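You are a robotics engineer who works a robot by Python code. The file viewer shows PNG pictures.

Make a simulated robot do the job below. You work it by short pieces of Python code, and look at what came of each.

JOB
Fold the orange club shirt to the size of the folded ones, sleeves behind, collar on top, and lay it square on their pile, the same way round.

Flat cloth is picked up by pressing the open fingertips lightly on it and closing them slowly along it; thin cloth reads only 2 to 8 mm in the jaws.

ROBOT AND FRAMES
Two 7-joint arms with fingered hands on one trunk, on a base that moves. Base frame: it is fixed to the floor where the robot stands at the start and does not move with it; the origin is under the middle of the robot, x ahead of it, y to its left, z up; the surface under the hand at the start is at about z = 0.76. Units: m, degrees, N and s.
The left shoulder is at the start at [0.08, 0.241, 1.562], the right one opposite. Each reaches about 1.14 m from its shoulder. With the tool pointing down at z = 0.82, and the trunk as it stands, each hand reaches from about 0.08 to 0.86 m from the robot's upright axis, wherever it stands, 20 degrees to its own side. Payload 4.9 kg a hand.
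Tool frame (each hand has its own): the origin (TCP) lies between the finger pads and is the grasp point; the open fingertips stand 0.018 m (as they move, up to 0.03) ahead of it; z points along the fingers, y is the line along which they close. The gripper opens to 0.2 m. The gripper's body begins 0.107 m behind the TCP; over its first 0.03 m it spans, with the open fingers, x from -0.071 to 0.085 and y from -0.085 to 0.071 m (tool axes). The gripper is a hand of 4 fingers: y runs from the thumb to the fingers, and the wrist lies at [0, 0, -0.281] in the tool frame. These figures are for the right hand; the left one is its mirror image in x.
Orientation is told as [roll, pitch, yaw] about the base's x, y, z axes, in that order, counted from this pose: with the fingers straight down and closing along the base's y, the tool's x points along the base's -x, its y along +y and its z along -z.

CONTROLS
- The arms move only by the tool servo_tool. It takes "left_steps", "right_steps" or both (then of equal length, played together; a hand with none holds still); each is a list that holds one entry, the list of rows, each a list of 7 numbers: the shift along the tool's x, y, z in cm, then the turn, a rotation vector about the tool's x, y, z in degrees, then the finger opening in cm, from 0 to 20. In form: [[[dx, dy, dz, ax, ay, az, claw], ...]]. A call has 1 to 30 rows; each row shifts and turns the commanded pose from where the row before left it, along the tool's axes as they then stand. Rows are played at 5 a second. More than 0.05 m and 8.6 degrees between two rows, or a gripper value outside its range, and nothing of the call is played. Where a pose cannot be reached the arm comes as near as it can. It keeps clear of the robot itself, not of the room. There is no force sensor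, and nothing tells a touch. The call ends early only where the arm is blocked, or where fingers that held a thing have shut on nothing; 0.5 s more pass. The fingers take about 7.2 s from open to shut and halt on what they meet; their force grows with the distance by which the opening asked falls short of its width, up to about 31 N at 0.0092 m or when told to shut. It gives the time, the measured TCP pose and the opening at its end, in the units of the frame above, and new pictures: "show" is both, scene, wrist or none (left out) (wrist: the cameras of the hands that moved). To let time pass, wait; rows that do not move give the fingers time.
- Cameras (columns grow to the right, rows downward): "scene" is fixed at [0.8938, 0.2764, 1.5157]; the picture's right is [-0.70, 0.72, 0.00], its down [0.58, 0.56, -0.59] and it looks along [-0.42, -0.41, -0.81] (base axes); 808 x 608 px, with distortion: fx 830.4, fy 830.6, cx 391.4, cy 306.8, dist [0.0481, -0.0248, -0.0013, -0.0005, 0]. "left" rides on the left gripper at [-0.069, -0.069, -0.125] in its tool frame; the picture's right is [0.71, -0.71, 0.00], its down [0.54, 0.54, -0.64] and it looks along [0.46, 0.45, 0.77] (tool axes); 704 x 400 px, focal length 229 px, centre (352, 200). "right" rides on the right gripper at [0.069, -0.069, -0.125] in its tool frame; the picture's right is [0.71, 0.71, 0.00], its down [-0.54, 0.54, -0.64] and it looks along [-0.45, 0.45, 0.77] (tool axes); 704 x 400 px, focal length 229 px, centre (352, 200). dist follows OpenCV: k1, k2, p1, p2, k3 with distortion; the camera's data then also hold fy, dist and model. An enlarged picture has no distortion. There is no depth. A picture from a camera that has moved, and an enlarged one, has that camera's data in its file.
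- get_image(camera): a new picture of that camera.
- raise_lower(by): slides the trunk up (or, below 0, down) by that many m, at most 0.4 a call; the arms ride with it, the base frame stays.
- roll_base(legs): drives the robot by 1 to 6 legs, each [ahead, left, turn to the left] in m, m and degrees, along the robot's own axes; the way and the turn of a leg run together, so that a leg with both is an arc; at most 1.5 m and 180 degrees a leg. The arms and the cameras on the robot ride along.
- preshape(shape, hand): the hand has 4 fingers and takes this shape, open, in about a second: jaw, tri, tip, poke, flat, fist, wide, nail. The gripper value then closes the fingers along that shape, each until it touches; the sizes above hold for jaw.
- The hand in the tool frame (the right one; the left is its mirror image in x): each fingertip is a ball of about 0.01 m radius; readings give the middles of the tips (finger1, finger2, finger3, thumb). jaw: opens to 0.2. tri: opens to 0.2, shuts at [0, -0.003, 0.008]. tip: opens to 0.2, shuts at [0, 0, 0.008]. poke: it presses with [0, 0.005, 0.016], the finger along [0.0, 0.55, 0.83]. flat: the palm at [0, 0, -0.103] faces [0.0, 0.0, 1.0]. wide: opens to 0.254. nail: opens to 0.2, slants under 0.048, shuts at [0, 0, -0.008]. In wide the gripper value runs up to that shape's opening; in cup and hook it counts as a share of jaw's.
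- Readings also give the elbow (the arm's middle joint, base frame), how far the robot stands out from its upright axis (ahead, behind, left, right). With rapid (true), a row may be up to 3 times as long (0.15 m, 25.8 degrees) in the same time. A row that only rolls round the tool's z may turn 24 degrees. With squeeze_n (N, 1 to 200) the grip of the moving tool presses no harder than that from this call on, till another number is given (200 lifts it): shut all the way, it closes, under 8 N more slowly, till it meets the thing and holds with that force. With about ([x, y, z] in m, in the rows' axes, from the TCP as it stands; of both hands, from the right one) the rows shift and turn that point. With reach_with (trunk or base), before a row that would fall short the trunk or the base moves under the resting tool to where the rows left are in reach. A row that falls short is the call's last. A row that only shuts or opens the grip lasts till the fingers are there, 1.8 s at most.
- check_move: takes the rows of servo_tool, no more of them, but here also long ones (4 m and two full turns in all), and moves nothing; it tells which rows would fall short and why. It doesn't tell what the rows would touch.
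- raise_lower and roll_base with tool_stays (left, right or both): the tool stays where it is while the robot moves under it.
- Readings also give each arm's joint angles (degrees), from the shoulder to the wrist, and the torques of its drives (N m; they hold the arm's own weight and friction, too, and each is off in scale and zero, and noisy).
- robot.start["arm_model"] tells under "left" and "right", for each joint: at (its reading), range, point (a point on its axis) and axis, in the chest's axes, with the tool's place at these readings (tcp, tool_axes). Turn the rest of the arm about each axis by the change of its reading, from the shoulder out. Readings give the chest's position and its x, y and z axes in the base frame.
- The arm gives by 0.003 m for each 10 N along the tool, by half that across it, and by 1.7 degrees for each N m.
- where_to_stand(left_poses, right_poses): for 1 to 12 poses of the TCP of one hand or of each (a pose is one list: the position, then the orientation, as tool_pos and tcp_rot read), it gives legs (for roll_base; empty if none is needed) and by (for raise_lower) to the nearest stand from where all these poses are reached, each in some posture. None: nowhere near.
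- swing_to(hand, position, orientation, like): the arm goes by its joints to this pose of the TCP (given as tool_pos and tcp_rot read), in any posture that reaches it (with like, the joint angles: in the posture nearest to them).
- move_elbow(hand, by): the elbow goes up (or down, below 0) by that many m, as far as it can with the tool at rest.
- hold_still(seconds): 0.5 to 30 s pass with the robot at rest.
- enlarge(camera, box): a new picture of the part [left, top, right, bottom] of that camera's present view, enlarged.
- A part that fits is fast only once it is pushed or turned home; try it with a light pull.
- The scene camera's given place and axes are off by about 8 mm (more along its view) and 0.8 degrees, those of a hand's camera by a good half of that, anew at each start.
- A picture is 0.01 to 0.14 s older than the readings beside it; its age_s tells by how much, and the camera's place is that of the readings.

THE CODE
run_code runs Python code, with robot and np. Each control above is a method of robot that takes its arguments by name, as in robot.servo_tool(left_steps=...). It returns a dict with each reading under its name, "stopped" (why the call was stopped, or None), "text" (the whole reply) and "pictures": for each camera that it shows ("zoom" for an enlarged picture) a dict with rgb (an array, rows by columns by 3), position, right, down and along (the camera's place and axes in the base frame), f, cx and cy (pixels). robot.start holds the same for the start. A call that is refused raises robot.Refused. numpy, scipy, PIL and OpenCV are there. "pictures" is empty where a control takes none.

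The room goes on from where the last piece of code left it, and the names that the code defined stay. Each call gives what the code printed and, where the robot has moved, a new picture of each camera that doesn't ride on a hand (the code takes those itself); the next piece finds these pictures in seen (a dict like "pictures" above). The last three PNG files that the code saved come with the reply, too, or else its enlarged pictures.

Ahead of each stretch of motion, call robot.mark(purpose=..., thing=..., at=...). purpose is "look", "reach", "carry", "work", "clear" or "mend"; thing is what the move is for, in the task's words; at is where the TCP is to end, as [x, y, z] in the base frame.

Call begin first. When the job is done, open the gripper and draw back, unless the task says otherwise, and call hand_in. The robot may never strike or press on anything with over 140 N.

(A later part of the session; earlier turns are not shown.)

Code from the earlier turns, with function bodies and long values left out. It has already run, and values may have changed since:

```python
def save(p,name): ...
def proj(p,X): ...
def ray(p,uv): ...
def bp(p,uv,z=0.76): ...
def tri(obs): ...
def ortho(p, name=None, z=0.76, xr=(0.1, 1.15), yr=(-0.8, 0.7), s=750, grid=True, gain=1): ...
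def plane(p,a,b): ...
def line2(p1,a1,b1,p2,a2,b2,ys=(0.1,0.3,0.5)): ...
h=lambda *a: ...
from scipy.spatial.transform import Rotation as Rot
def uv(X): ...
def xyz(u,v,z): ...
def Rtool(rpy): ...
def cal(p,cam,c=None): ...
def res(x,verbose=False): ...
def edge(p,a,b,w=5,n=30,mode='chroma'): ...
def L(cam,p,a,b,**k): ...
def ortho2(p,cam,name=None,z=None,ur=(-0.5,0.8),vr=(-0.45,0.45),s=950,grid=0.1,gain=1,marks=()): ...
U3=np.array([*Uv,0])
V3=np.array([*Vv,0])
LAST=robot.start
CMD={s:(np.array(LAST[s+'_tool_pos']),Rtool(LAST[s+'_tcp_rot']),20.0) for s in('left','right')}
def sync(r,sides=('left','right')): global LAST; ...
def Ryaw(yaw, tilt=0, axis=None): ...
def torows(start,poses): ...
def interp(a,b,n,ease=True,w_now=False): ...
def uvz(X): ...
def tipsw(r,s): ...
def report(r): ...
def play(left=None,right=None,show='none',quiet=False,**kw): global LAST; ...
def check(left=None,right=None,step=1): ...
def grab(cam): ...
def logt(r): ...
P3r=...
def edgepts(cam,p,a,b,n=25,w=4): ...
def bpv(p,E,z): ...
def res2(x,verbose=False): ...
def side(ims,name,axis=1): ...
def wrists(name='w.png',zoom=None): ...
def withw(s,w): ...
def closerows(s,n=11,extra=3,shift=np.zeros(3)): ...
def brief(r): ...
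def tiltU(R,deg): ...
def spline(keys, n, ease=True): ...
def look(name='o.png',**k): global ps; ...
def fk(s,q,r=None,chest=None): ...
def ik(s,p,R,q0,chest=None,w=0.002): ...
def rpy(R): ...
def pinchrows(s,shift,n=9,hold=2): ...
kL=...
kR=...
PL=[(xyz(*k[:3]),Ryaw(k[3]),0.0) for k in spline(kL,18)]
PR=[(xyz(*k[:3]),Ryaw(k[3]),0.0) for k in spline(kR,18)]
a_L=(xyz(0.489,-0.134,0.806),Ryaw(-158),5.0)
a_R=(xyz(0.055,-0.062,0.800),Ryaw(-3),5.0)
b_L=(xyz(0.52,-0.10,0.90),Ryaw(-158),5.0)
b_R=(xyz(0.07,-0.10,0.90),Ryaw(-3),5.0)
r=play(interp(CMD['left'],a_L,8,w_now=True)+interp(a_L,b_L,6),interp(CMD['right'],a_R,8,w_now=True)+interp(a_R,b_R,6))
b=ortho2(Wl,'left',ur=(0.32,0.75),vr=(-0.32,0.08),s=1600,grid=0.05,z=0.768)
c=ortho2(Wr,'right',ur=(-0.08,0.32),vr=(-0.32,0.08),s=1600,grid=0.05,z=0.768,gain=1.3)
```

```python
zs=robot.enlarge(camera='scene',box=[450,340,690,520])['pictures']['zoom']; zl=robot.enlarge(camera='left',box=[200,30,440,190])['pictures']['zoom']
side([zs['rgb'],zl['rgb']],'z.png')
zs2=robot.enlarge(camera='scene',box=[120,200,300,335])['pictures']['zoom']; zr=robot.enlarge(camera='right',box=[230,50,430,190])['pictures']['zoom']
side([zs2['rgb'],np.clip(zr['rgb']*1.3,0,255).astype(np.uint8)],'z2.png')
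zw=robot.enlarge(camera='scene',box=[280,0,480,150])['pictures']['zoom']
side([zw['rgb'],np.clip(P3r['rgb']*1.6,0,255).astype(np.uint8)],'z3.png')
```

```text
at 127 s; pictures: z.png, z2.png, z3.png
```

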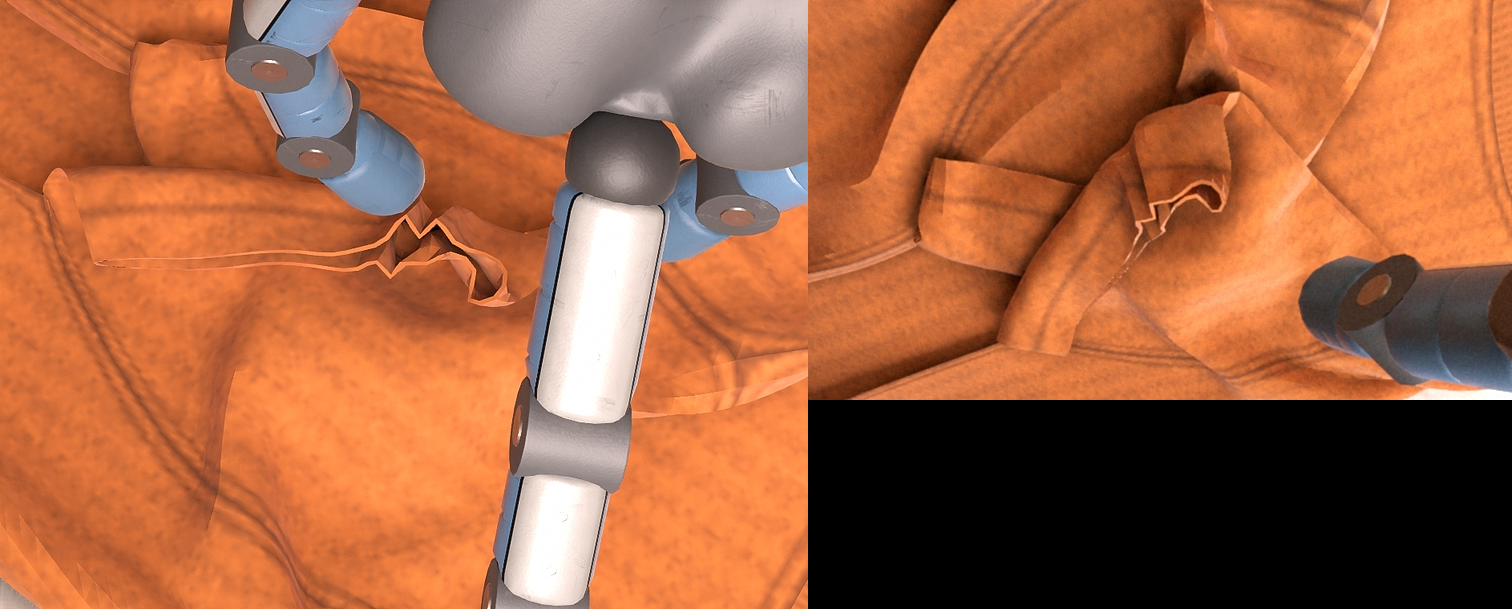

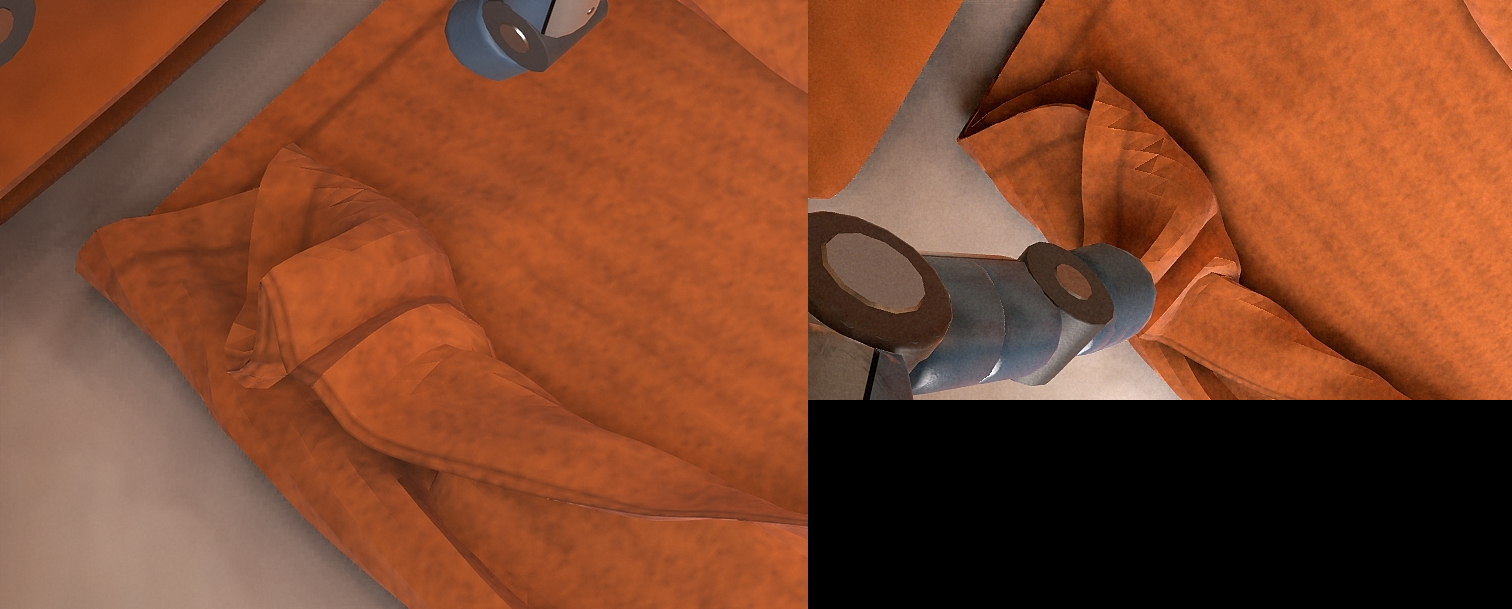

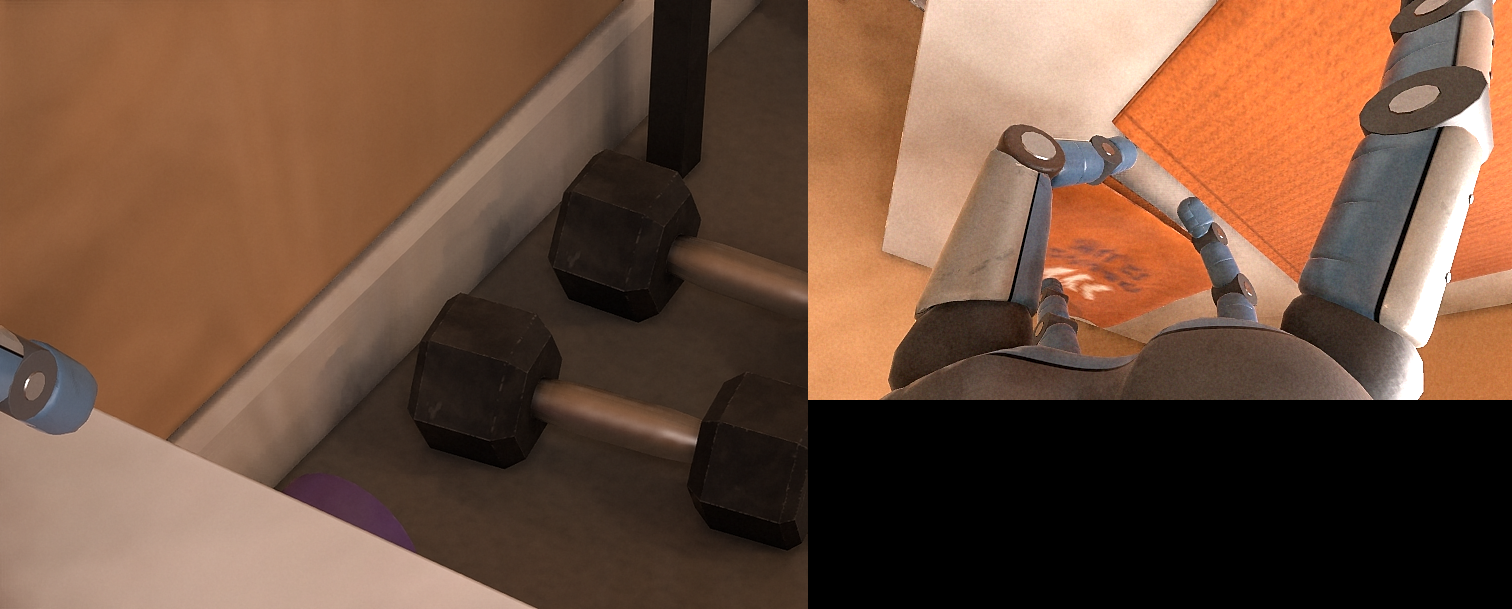

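```python
print('skirting',[uv(bp(cal(zw,'scene'),p,0.0)) for p in [(275,487),(650,118)]])
X,e=tri([(cal(zs,'scene'),(482,305)),(cal(zl,'left'),(412,210))]); print('tuft',uvz(X),e)
X,e=tri([(cal(zs,'scene'),(93,263)),(cal(zl,'left'),(256,355))]); print('cuff low',uvz(X),e)
robot.mark(purpose='mend',thing='standing cuff of the far sleeve',at=list(xyz(0.452,-0.150,0.806)))
Rb=Ryaw(-158)
k=[(0,0.52,-0.10,0.90),(0.3,0.497,-0.066,0.838),(0.5,0.484,-0.080,0.808),(0.75,0.468,-0.118,0.805),(1,0.454,-0.152,0.805)]
PL=[(xyz(*q),Rb,5.0) for q in spline(k,14,ease=False)]
PL+=interp(PL[-1],(xyz(0.44,-0.16,0.86),Rb,5.0),4)
print(np.array([uvz(p[0]) for p in PL])[:,2].min())
r=play(PL,None,quiet=True); brief(r)
if r['stopped']: sync(r)
wrists(); look(vr=(-0.35,0.2),ur=(-0.08,0.72));
```

```text
skirting [array([-0.4567, -1.0532]), array([-0.4505, -1.5206])]
tuft [ 0.5186 -0.1193  0.799 ] [np.float64(8.113165333584729e-05), np.float64(8.113165333587678e-05)]
cuff low [ 0.4155 -0.0793  0.782 ] [np.float64(0.00023684756696055762), np.float64(0.0002368475669605749)]
0.8035388285184204
t 130.6 None | l z 0.8590 open 0.0490 tau4 8.63 | r z 0.9005 open 0.0497 tau4 3.65
at 131 s; pictures: scene, w.png, o.png
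```

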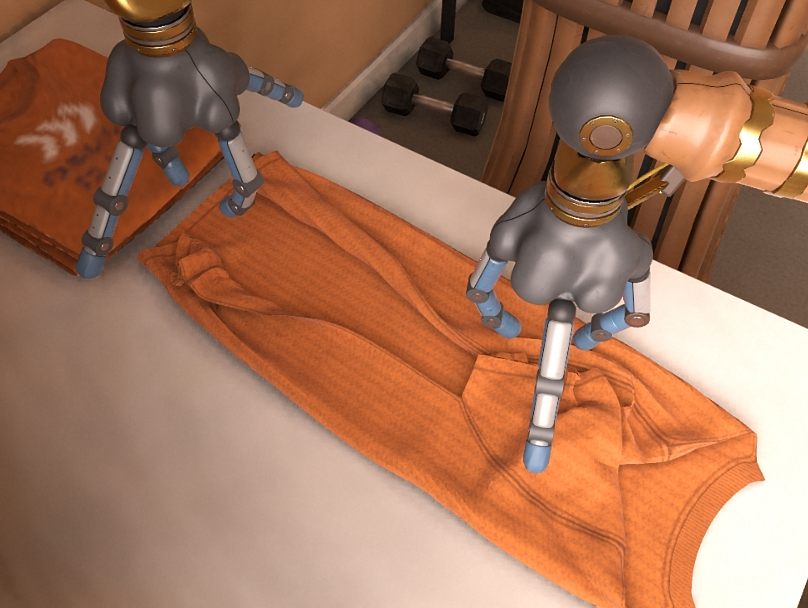

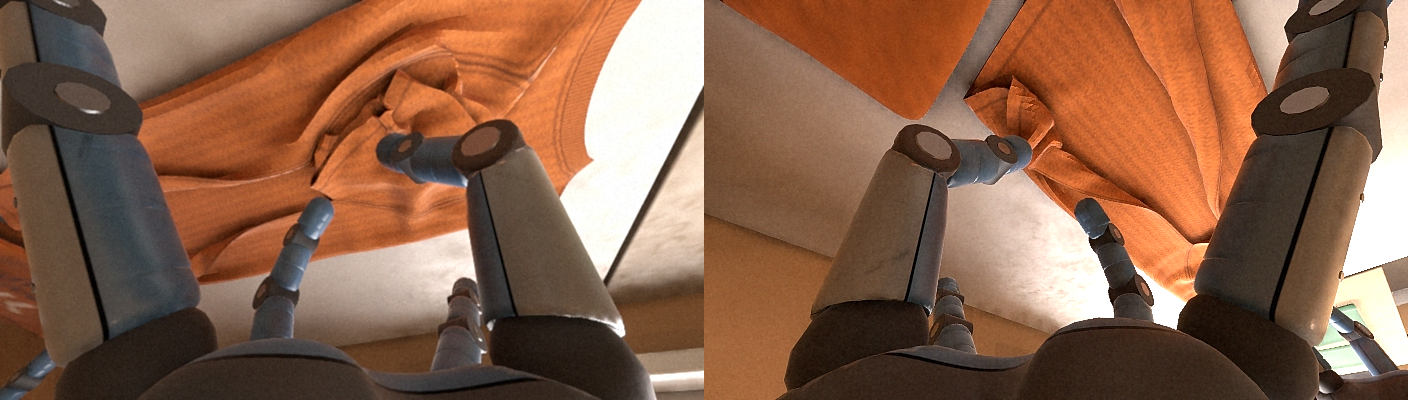

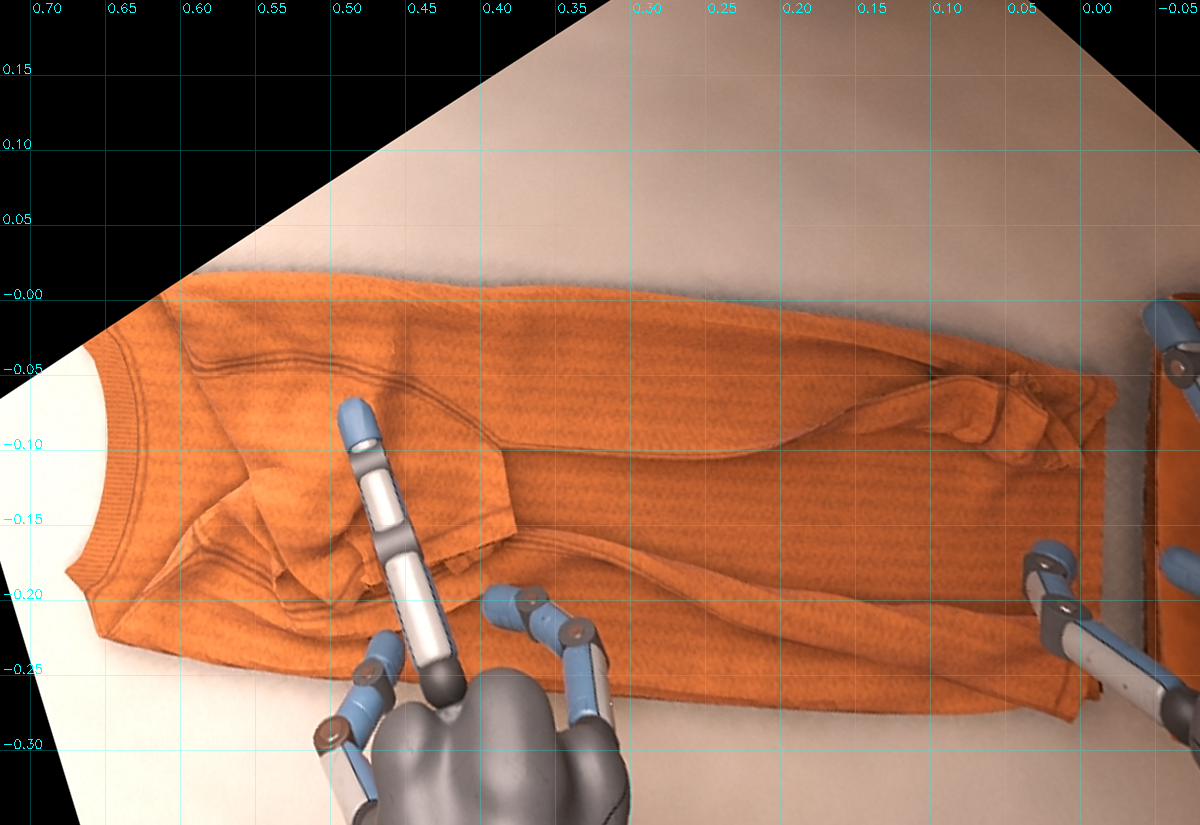

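```python
for n,a_,b_ in [('corner',(293,143),(290,71)),('foldcorner',(80,255),(151,138)),('notch',(440,303),(405,272)),('k',(495,357),(433,283))]:
    X,e=tri([(cal(zs2,'scene'),a_),(cal(zr,'right'),b_)]); print(n,uvz(X),np.round(e,4))
zs2=robot.enlarge(camera='scene',box=[120,200,360,380])['pictures']['zoom']; zr=robot.enlarge(camera='right',box=[240,60,520,240])['pictures']['zoom']
ims=[]
for z in (0.770,0.778,0.786):
    a=ortho2(zs2,'scene',ur=(-0.04,0.24),vr=(-0.14,0.02),s=2400,grid=0.02,z=z,gain=1.2); b=ortho2(zr,'right',ur=(-0.04,0.24),vr=(-0.14,0.02),s=2400,grid=0.02,z=z,gain=1.4)
    ims.append(np.hstack([a,b]))
side(ims,'o.png',0)
```

```text
corner [ 0.0069 -0.1072  0.7769] [0.0009 0.0009]
foldcorner [-0.0187 -0.0527  0.7702] [0.0008 0.0008]
notch [ 0.0808 -0.0816  0.7884] [0.0005 0.0005]
k [ 0.0962 -0.0814  0.7775] [0.0005 0.0005]
at 131 s; pictures: o.png
```

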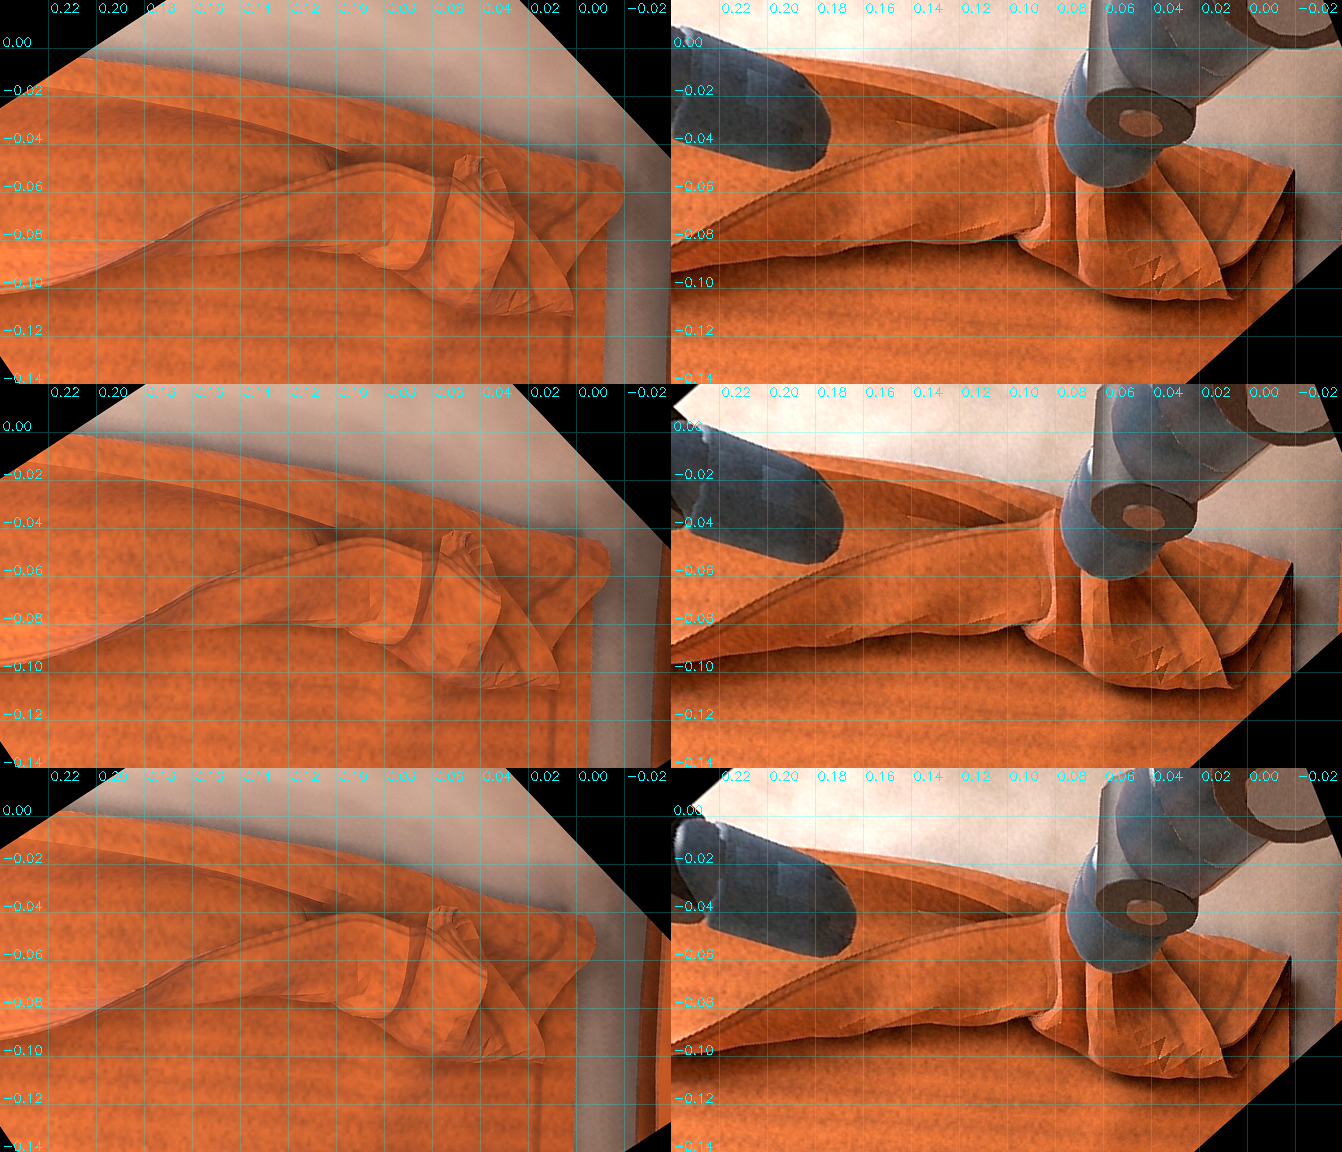

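```python
robot.mark(purpose='mend',thing='curled far hem corner',at=list(xyz(0.07,-0.14,0.795)))
Rb=Ryaw(-6)
k=[(0,0.07,-0.10,0.90),(0.35,0.078,-0.028,0.835),(0.55,0.079,-0.026,0.799),(0.78,0.077,-0.058,0.7955),(1,0.075,-0.09,0.7955)]
PR=[(xyz(*q),Rb,4.2) for q in spline(k,14,ease=False)]
PR=[(np.array([p[0],p[1],max(p[2],0.7955)]),R,w) for p,R,w in PR]
r=play(None,PR,quiet=True); brief(r)
if r['stopped']: sync(r)
wrists(zoom=[180,90,524,290]); look(vr=(-0.35,0.1),ur=(-0.08,0.5));
```

```text
t 133.9 None | l z 0.8591 open 0.0490 tau4 8.81 | r z 0.7958 open 0.0425 tau4 4.57
at 134 s; pictures: scene, w.png, o.png
```

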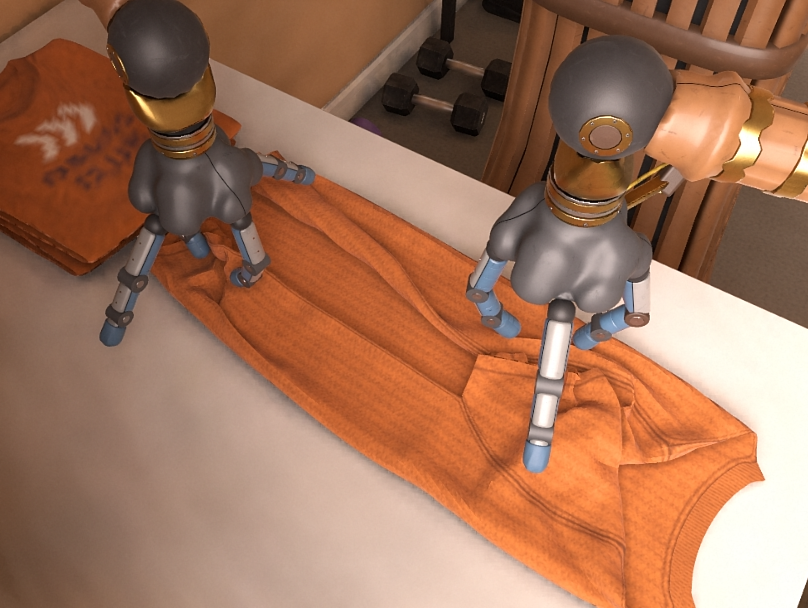

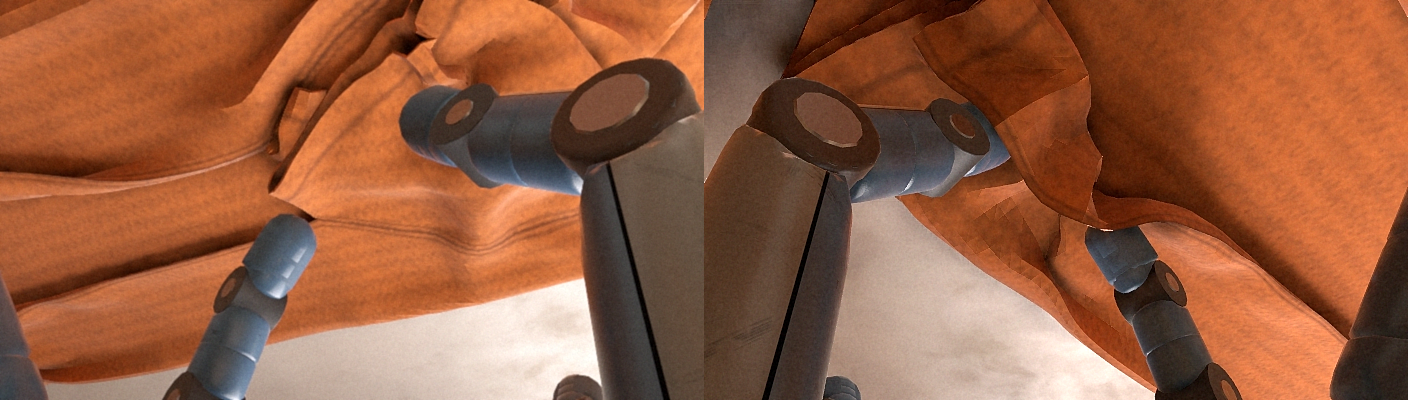

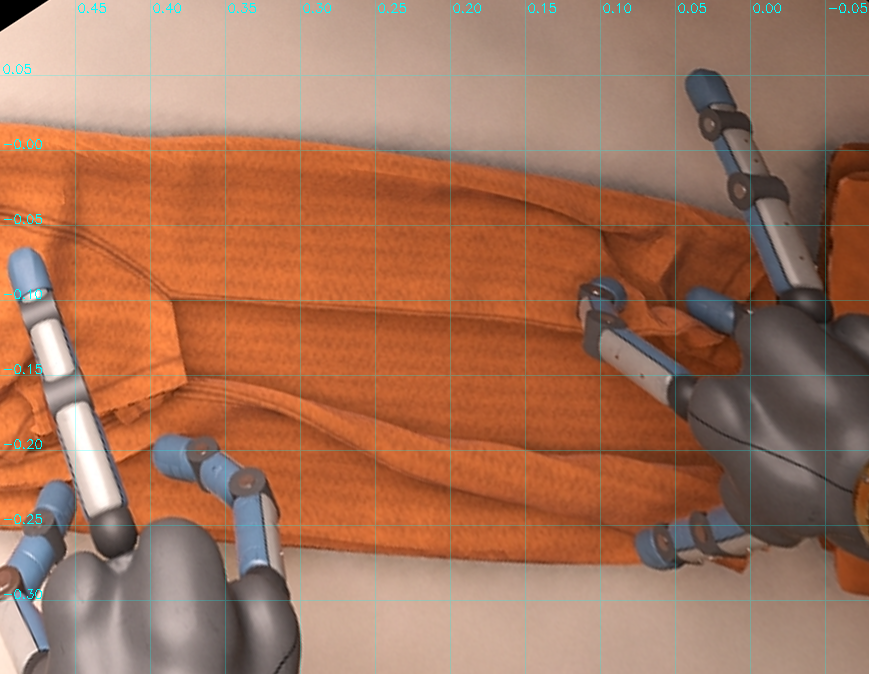

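```python
RRh=Ryaw(-12); RLh=Ryaw(-192)
a_R=(xyz(0.058,-0.168,0.7955),Ryaw(-6),4.6); b_R=(xyz(0.036,-0.228,0.828),Ryaw(-10),5.0); hR=(xyz(0.030,-0.250,0.822),RRh,5.0)
PR=interp(CMD['right'],a_R,6,ease=False)+interp(a_R,b_R,4,ease=False)+interp(b_R,hR,3); PR+=[hR]*7
a_L=(xyz(0.2,-0.035,0.865),RLh,5.0); hL=(xyz(0.052,-0.056,0.828),RLh,5.0)
PL=interp(CMD['left'],a_L,11,ease=False)+interp(a_L,hL,9)
r=check(PL,PR)
if 'every row' in r['text']:
    r=play(PL[:6],PR[:6],quiet=True) if False else None
    robot.mark(purpose='reach',thing='hem corners of the orange shirt',at=list(hR[0]))
    r=play(PL,PR)
    if r['stopped']: sync(r)
    wrists(); look(vr=(-0.35,0.1),ur=(-0.08,0.72));
```

```text
every row is in reach
left fingertips at the last pose, as now bent (base frame): [[0.507, -0.273, 0.841], [0.652, -0.311, 0.82], [0.799, -0.28, 0.841], [0.653, -0.241, 0.82]]
right fingertips at the last pose, as now bent (base frame): [[0.322, -0.331, 0.835], [0.469, -0.303, 0.814], [0.614, -0.337, 0.837], [0.467, -0.365, 0.814]]
t 138.7 stopped None chest z 1.4225
  left uvz [ 0.052  -0.0574  0.8276] err mm [-0.0484 -1.3515 -0.4   ] rot err 0.2 open 0.049 elbow [ 0.4508 -0.1693  1.171 ]
     q [-12.3, 54.9, -80.4, 68.2, 54.0, -84.8, -22.8] tau [0.8, 32.21, 11.03, 7.2, -0.22, 0.05, 0.01]
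     tips [[-0.1463, -0.0002, -0.0132], [0.0001, 0.0344, 0.0082], [0.1461, 0.0001, -0.0127], [-0.0003, -0.035, 0.0077]]
  right uvz [ 0.0309 -0.2483  0.8228] err mm [0.9339 1.7266 0.8   ] rot err 0.2 open 0.0485 elbow [-0.3135 -0.3686  1.3   ]
     q [72.2, 78.2, -139.4, 132.8, 43.9, -66.1, -2.0] tau [2.4, 21.0, 8.36, 7.46, -0.09, 0.21, 0.18]
     tips [[0.1454, -0.0005, -0.0129], [-0.0007, 0.0338, 0.0077], [-0.1469, -0.0003, -0.0133], [-0.0004, -0.0336, 0.008]]
at 139 s; pictures: scene, w.png, o.png
```

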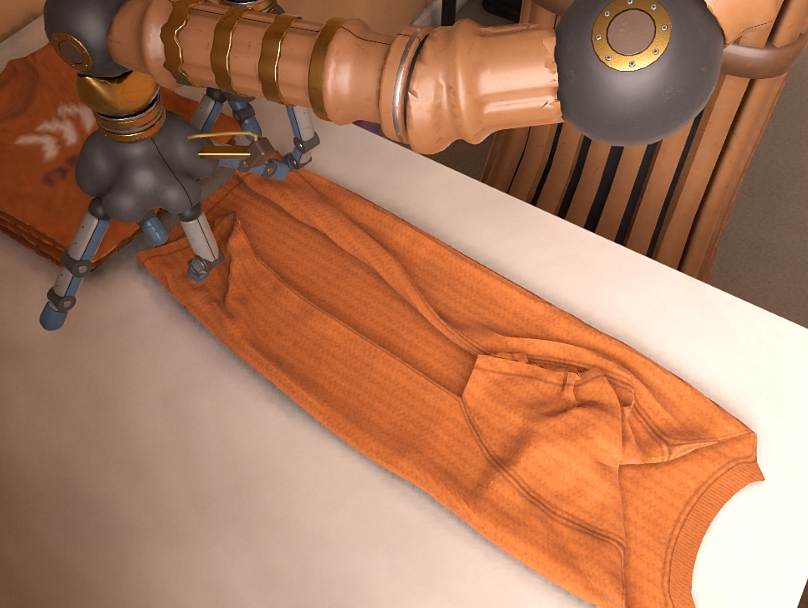

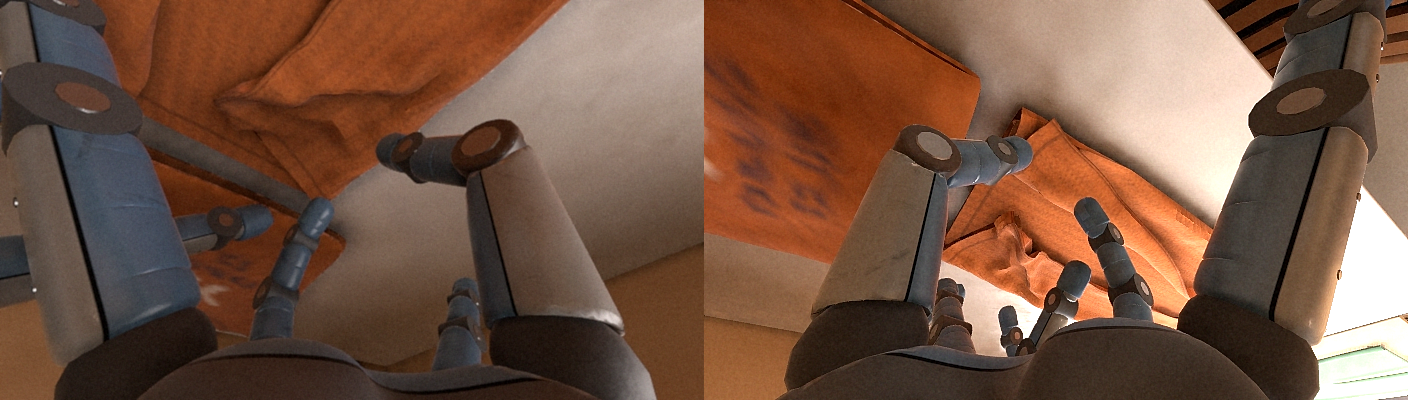

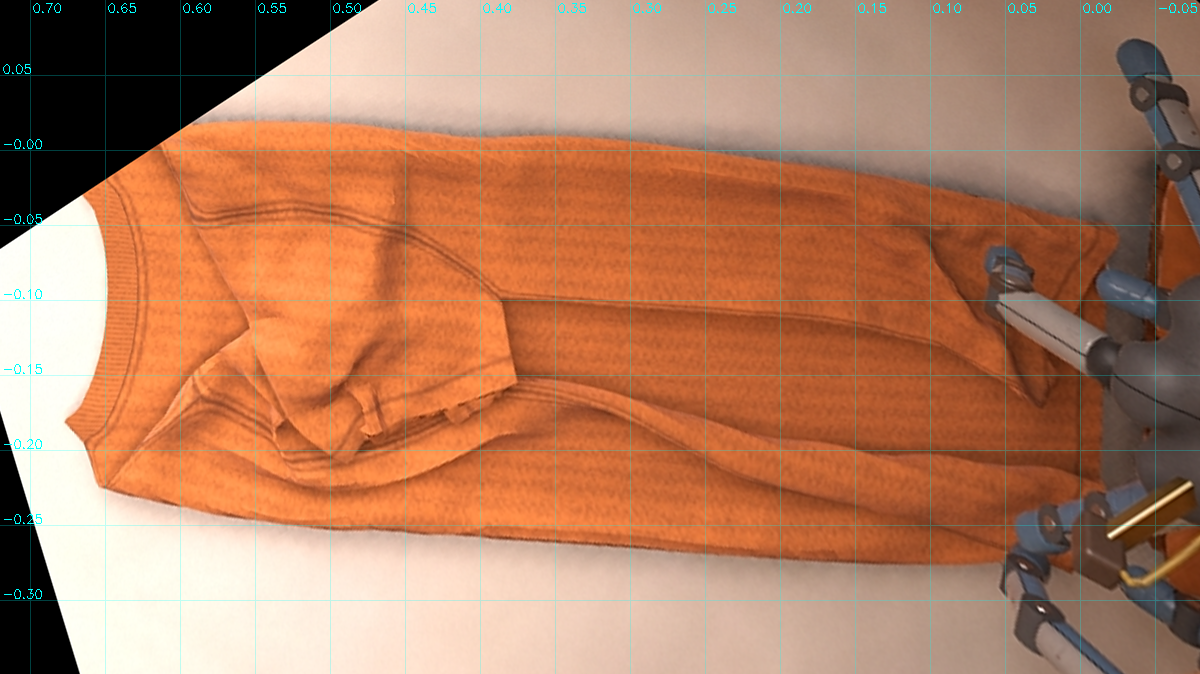

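```python
def tool_pt(cam,p,px,xoff):
    q=cal(p,cam); R=Rtool(LAST[cam+'_tcp_rot']); o=R.T@(q['position']-LAST[cam+'_tool_pos']); d=R.T@ray(q,px); return o+d*(xoff-o[0])/d[0]
print('PIP',tool_pt('right',Wr,(224,149),0.012),'DIP',tool_pt('right',Wr,(301,147),0.011))
def tp(s,u,v,R,w): return [tuple(uv(xyz(u,v,0.78)+R@np.array([0,k*(w/200+0.01),0]))) for k in(1,-1)]
a=ortho2(Wl,'left',ur=(-0.08,0.17),vr=(-0.2,0.02),s=2600,grid=0.05,z=0.77,marks=tp('left',0.048,-0.062,RLh,5))
b=ortho2(Wr,'right',ur=(-0.08,0.17),vr=(-0.32,-0.1),s=2600,grid=0.05,z=0.77,marks=tp('right',0.036,-0.247,RRh,5),gain=1.3)
side([a,b],'o.png')
```

```text
PIP [ 0.012  -0.075  -0.0523] DIP [ 0.011  -0.0495 -0.014 ]
at 139 s; pictures: o.png
```

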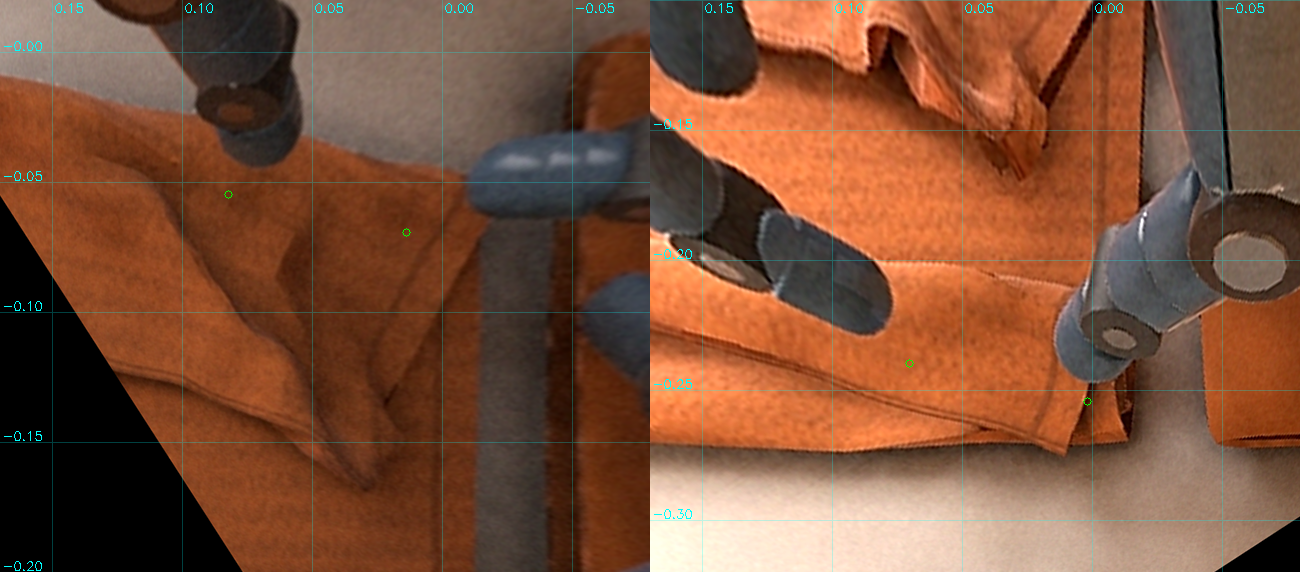

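```python
gL=(xyz(0.047,-0.059,0.7795),RLh,5.0); gR=(xyz(0.034,-0.2505,0.7788),RRh,5.0)
r=play(interp(CMD['left'],gL,5),interp(CMD['right'],gR,5),quiet=True); brief(r)
if not r['stopped']:
    r=play(pinchrows('left',0.008*U3,n=9,hold=1),pinchrows('right',0.008*U3,n=9,hold=1))
if r['stopped']: sync(r)
wrists(zoom=[180,90,524,290])
```

```text
t 140.2 None | l z 0.7817 open 0.0499 tau4 4.95 | r z 0.7824 open 0.0504 tau4 5.27
t 144.1 stopped None chest z 1.4223
  left uvz [ 0.0547 -0.0598  0.7811] err mm [-0.3483 -0.7926  1.6   ] rot err 0.3 open 0.0082 elbow [ 0.4449 -0.1815  1.158 ]
     q [-13.5, 53.0, -81.7, 63.4, 53.2, -79.9, -24.5] tau [1.34, 28.97, 9.17, 5.3, -0.32, -0.44, -0.03]
     tips [[-0.1151, 0.0, 0.0058], [0.0002, 0.011, 0.006], [0.115, 0.0, 0.006], [0.0003, -0.0107, 0.0076]]
  right uvz [ 0.0417 -0.249   0.7802] err mm [-0.3456  1.5045  1.4   ] rot err 0.1 open 0.019 elbow [-0.3001 -0.3641  1.265 ]
     q [70.9, 73.7, -141.8, 128.0, 40.6, -65.2, -1.7] tau [2.03, 19.41, 7.58, 7.31, -0.01, 0.49, 0.21]
     tips [[0.1204, 0.0001, 0.0052], [0.0005, 0.015, 0.0032], [-0.1159, 0.0003, 0.0055], [-0.0004, -0.0069, 0.0037]]
at 144 s; pictures: scene, w.png
```

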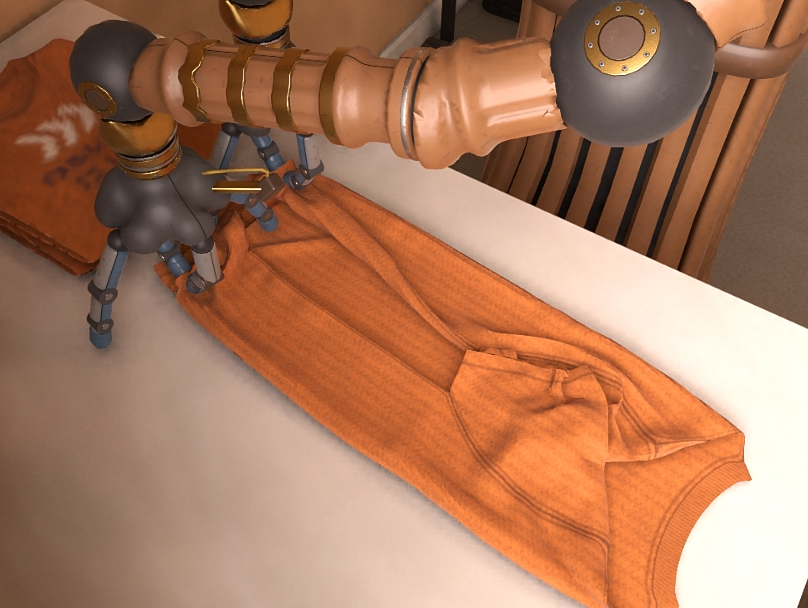

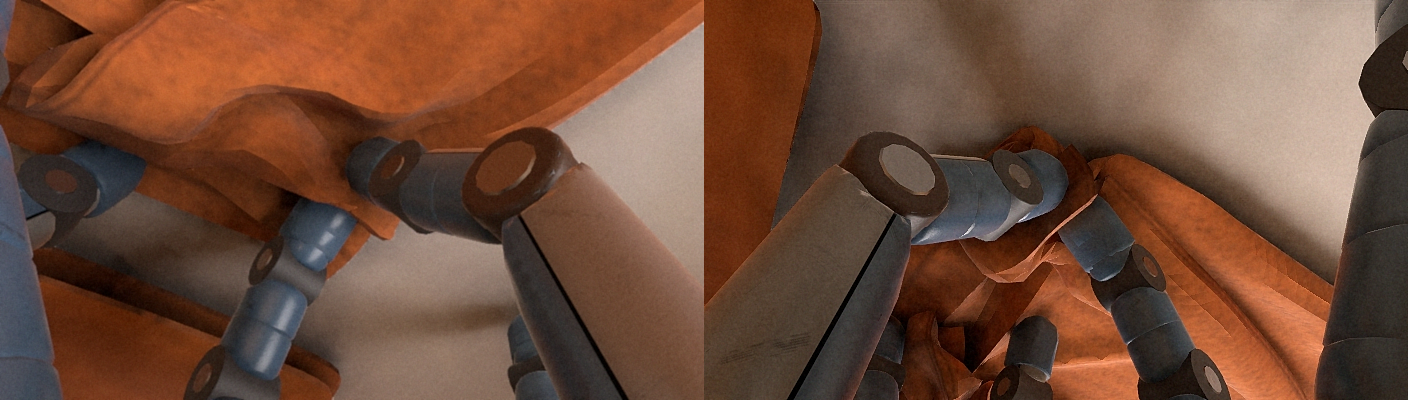

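```python
look(vr=(-0.35,0.1),ur=(-0.08,0.72));
def tiltX(R,deg):
    # lean the wrist toward +u about the tool's own x axis
    ax=R[:,0]*(-np.sign(R[:,0]@V3)); return Rot.from_rotvec(np.radians(deg)*ax).as_matrix()@R
print(-tiltX(RRh,20)[:,2]@U3,-tiltX(RLh,20)[:,2]@U3)
```

```text
0.33454618259663516 0.33454618259663504
at 144 s; pictures: o.png
```

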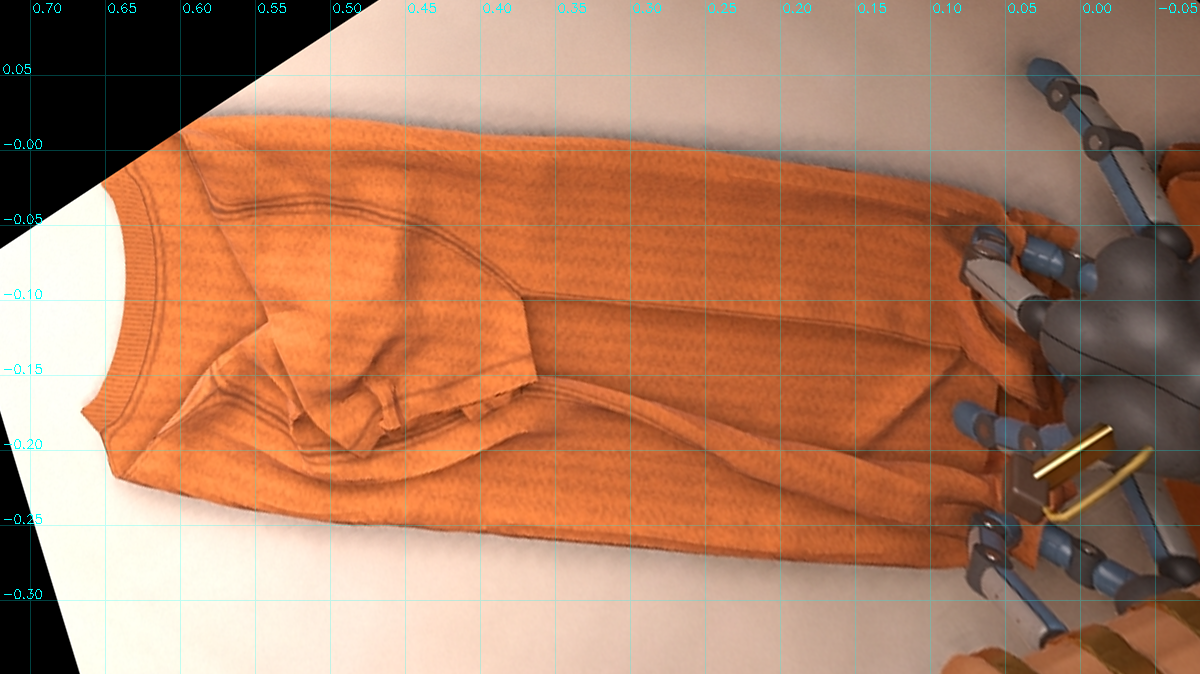

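```python
def pair(uc,vc,z,dyaw,tilt,d0=(0.013,0.1915),yl=-192,yr=-12,w=0.0):
    a=np.radians(dyaw); du=d0[0]*np.cos(a)+d0[1]*np.sin(a); dv=-d0[0]*np.sin(a)+d0[1]*np.cos(a)
    return (xyz(uc+du/2,vc+dv/2,z),tiltX(Ryaw(yl+dyaw),tilt),w),(xyz(uc-du/2,vc-dv/2,z),tiltX(Ryaw(yr+dyaw),tilt),w)
k=[(0,0.0485,-0.155,0.779,0,0),(0.12,0.058,-0.154,0.835,0,0),(0.3,0.135,-0.148,0.915,-3,3),(0.55,0.29,-0.137,0.955,-8,10),(0.8,0.44,-0.126,0.915,-12,18),(1,0.505,-0.121,0.85,-14,22)]
PP=[pair(*q) for q in spline(k,30)]; PL=[p[0] for p in PP]; PR=[p[1] for p in PP]
print(uvz(PL[-1][0]),uvz(PR[-1][0]))
r=check(PL,PR)
if 'every row' in r['text']:
    robot.mark(purpose='work',thing='orange shirt: fold the hem up to the collar',at=list(xyz(0.553,-0.212,0.81)))
    r=play(PL,PR)
    if r['stopped']: sync(r)
    wrists(); look(vr=(-0.35,0.1),ur=(0.1,0.72));
```

```text
[ 0.4881 -0.0265  0.85  ] [ 0.5219 -0.2155  0.85  ]
every row is in reach
left fingertips at the last pose, as now bent (base frame): [[0.489, 0.186, 0.843], [0.597, 0.146, 0.847], [0.71, 0.125, 0.843], [0.602, 0.164, 0.839]]
right fingertips at the last pose, as now bent (base frame): [[0.292, 0.186, 0.845], [0.413, 0.168, 0.842], [0.521, 0.124, 0.845], [0.407, 0.148, 0.849]]
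t 151.3 stopped None chest z 1.4233
  left uvz [ 0.4887 -0.0274  0.8485] err mm [ 0.5494 -0.9216 -1.5   ] rot err 0.2 open 0.0079 elbow [ 0.8307 -0.3163  1.12  ]
     q [59.0, 47.7, -94.8, 99.4, 68.6, -87.0, -74.8] tau [1.27, 20.81, 11.86, 8.03, 0.39, 0.24, -0.01]
     tips [[-0.1151, 0.0, 0.0058], [0.0009, 0.0116, 0.0071], [0.115, 0.0, 0.006], [0.0006, -0.0082, 0.0068]]
  right uvz [ 0.5222 -0.215   0.8502] err mm [0.3377 0.4945 0.2   ] rot err 0.2 open 0.0187 elbow [ 0.2137 -0.1428  1.22  ]
     q [-12.6, 63.9, -100.3, 82.3, 77.2, -95.2, 35.2] tau [1.28, 28.56, 12.91, 3.99, 0.48, -0.54, 0.25]
     tips [[0.1204, 0.0001, 0.0052], [0.0012, 0.0135, 0.0034], [-0.1159, 0.0003, 0.0055], [-0.0001, -0.0076, 0.0052]]
at 151 s; pictures: scene, w.png, o.png
```

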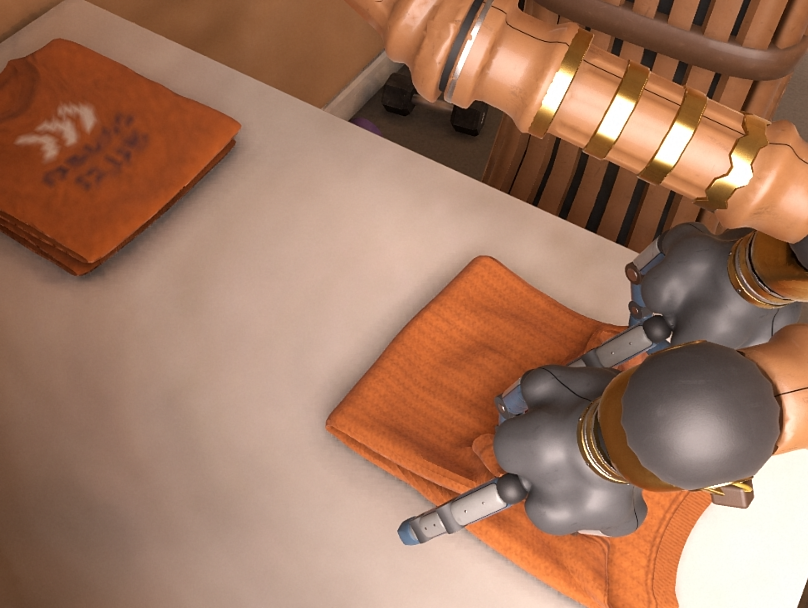

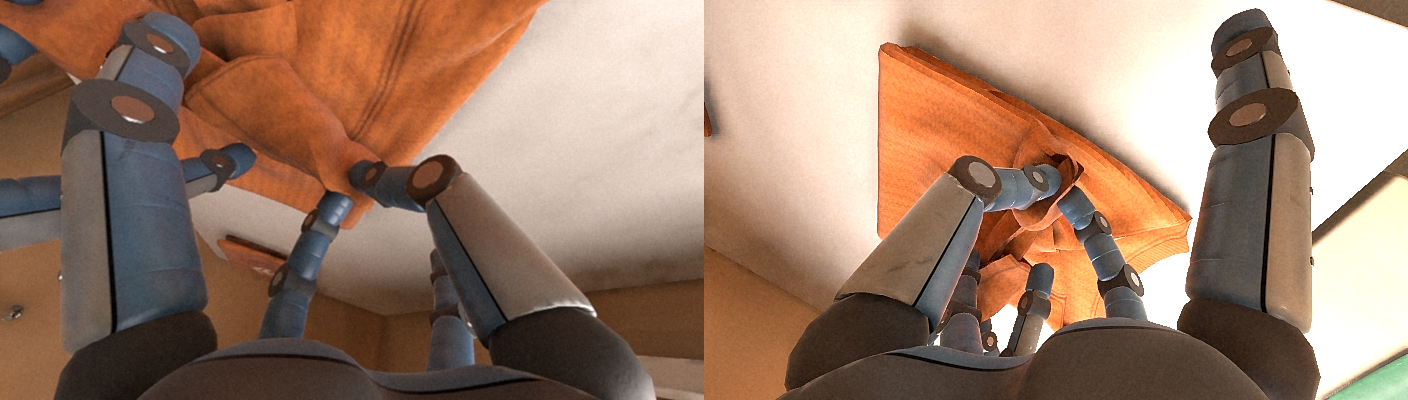

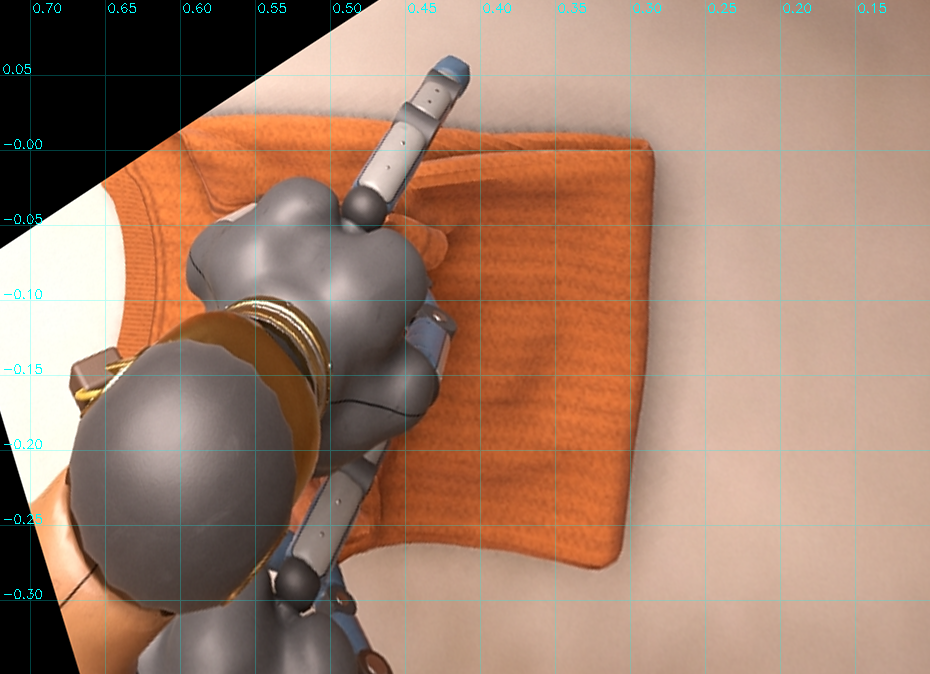

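```python
g=pair(0.527,-0.119,0.812,-14,22); a=pair(0.540,-0.118,0.818,-14,22,w=4.5); b=pair(0.53,-0.119,0.885,-10,10,d0=(0.013,0.205),w=4.5)
PL=interp(CMD['left'],g[0],4); PR=interp(CMD['right'],g[1],4)
r=play(PL,PR,quiet=True); brief(r)
robot.mark(purpose='clear',thing='hem of the orange shirt',at=list(b[1][0]))
if not r['stopped']:
    r=play(interp(g[0],a[0],8,w_now=True)+interp(a[0],b[0],5),interp(g[1],a[1],8,w_now=True)+interp(a[1],b[1],5))
if r['stopped']: sync(r)
wrists(); look(vr=(-0.35,0.1),ur=(0.1,0.72));
b_=ortho2(Wl,'left',ur=(0.25,0.72),vr=(-0.32,0.08),s=1450,grid=0.05,z=0.775); c_=ortho2(Wr,'right',ur=(0.25,0.72),vr=(-0.32,0.08),s=1450,grid=0.05,z=0.775,gain=1.1)
side([b_,c_],'o2.png')
```

```text
t 152.5 None | l z 0.8104 open 0.0079 tau4 8.91 | r z 0.8120 open 0.0187 tau4 4.25
t 155.7 stopped None chest z 1.4224
  left uvz [ 0.5199 -0.018   0.8842] err mm [ 1.2768 -1.0601 -0.8   ] rot err 0.4 open 0.0446 elbow [ 0.8496 -0.3035  1.146 ]
     q [58.8, 52.3, -95.5, 106.8, 61.4, -91.6, -63.3] tau [0.72, 21.88, 12.48, 7.18, 0.19, 0.08, -0.02]
     tips [[-0.1458, 0.0003, -0.0132], [0.0002, 0.0335, 0.0081], [0.1462, 0.0005, -0.0132], [0.0006, -0.0325, 0.0074]]
  right uvz [ 0.5423 -0.221   0.8844] err mm [ 0.8561  0.108  -0.6   ] rot err 0.4 open 0.0454 elbow [ 0.1855 -0.1278  1.234 ]
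     q [-8.2, 66.0, -100.4, 94.8, 70.9, -90.7, 38.0] tau [1.54, 28.17, 13.7, 4.9, 0.17, -0.2, 0.21]
     tips [[0.144, -0.0001, -0.0105], [0.0002, 0.0332, 0.0077], [-0.1461, -0.0004, -0.0131], [-0.0002, -0.0328, 0.0077]]
at 156 s; pictures: scene, w.png, o.png, o2.png
```

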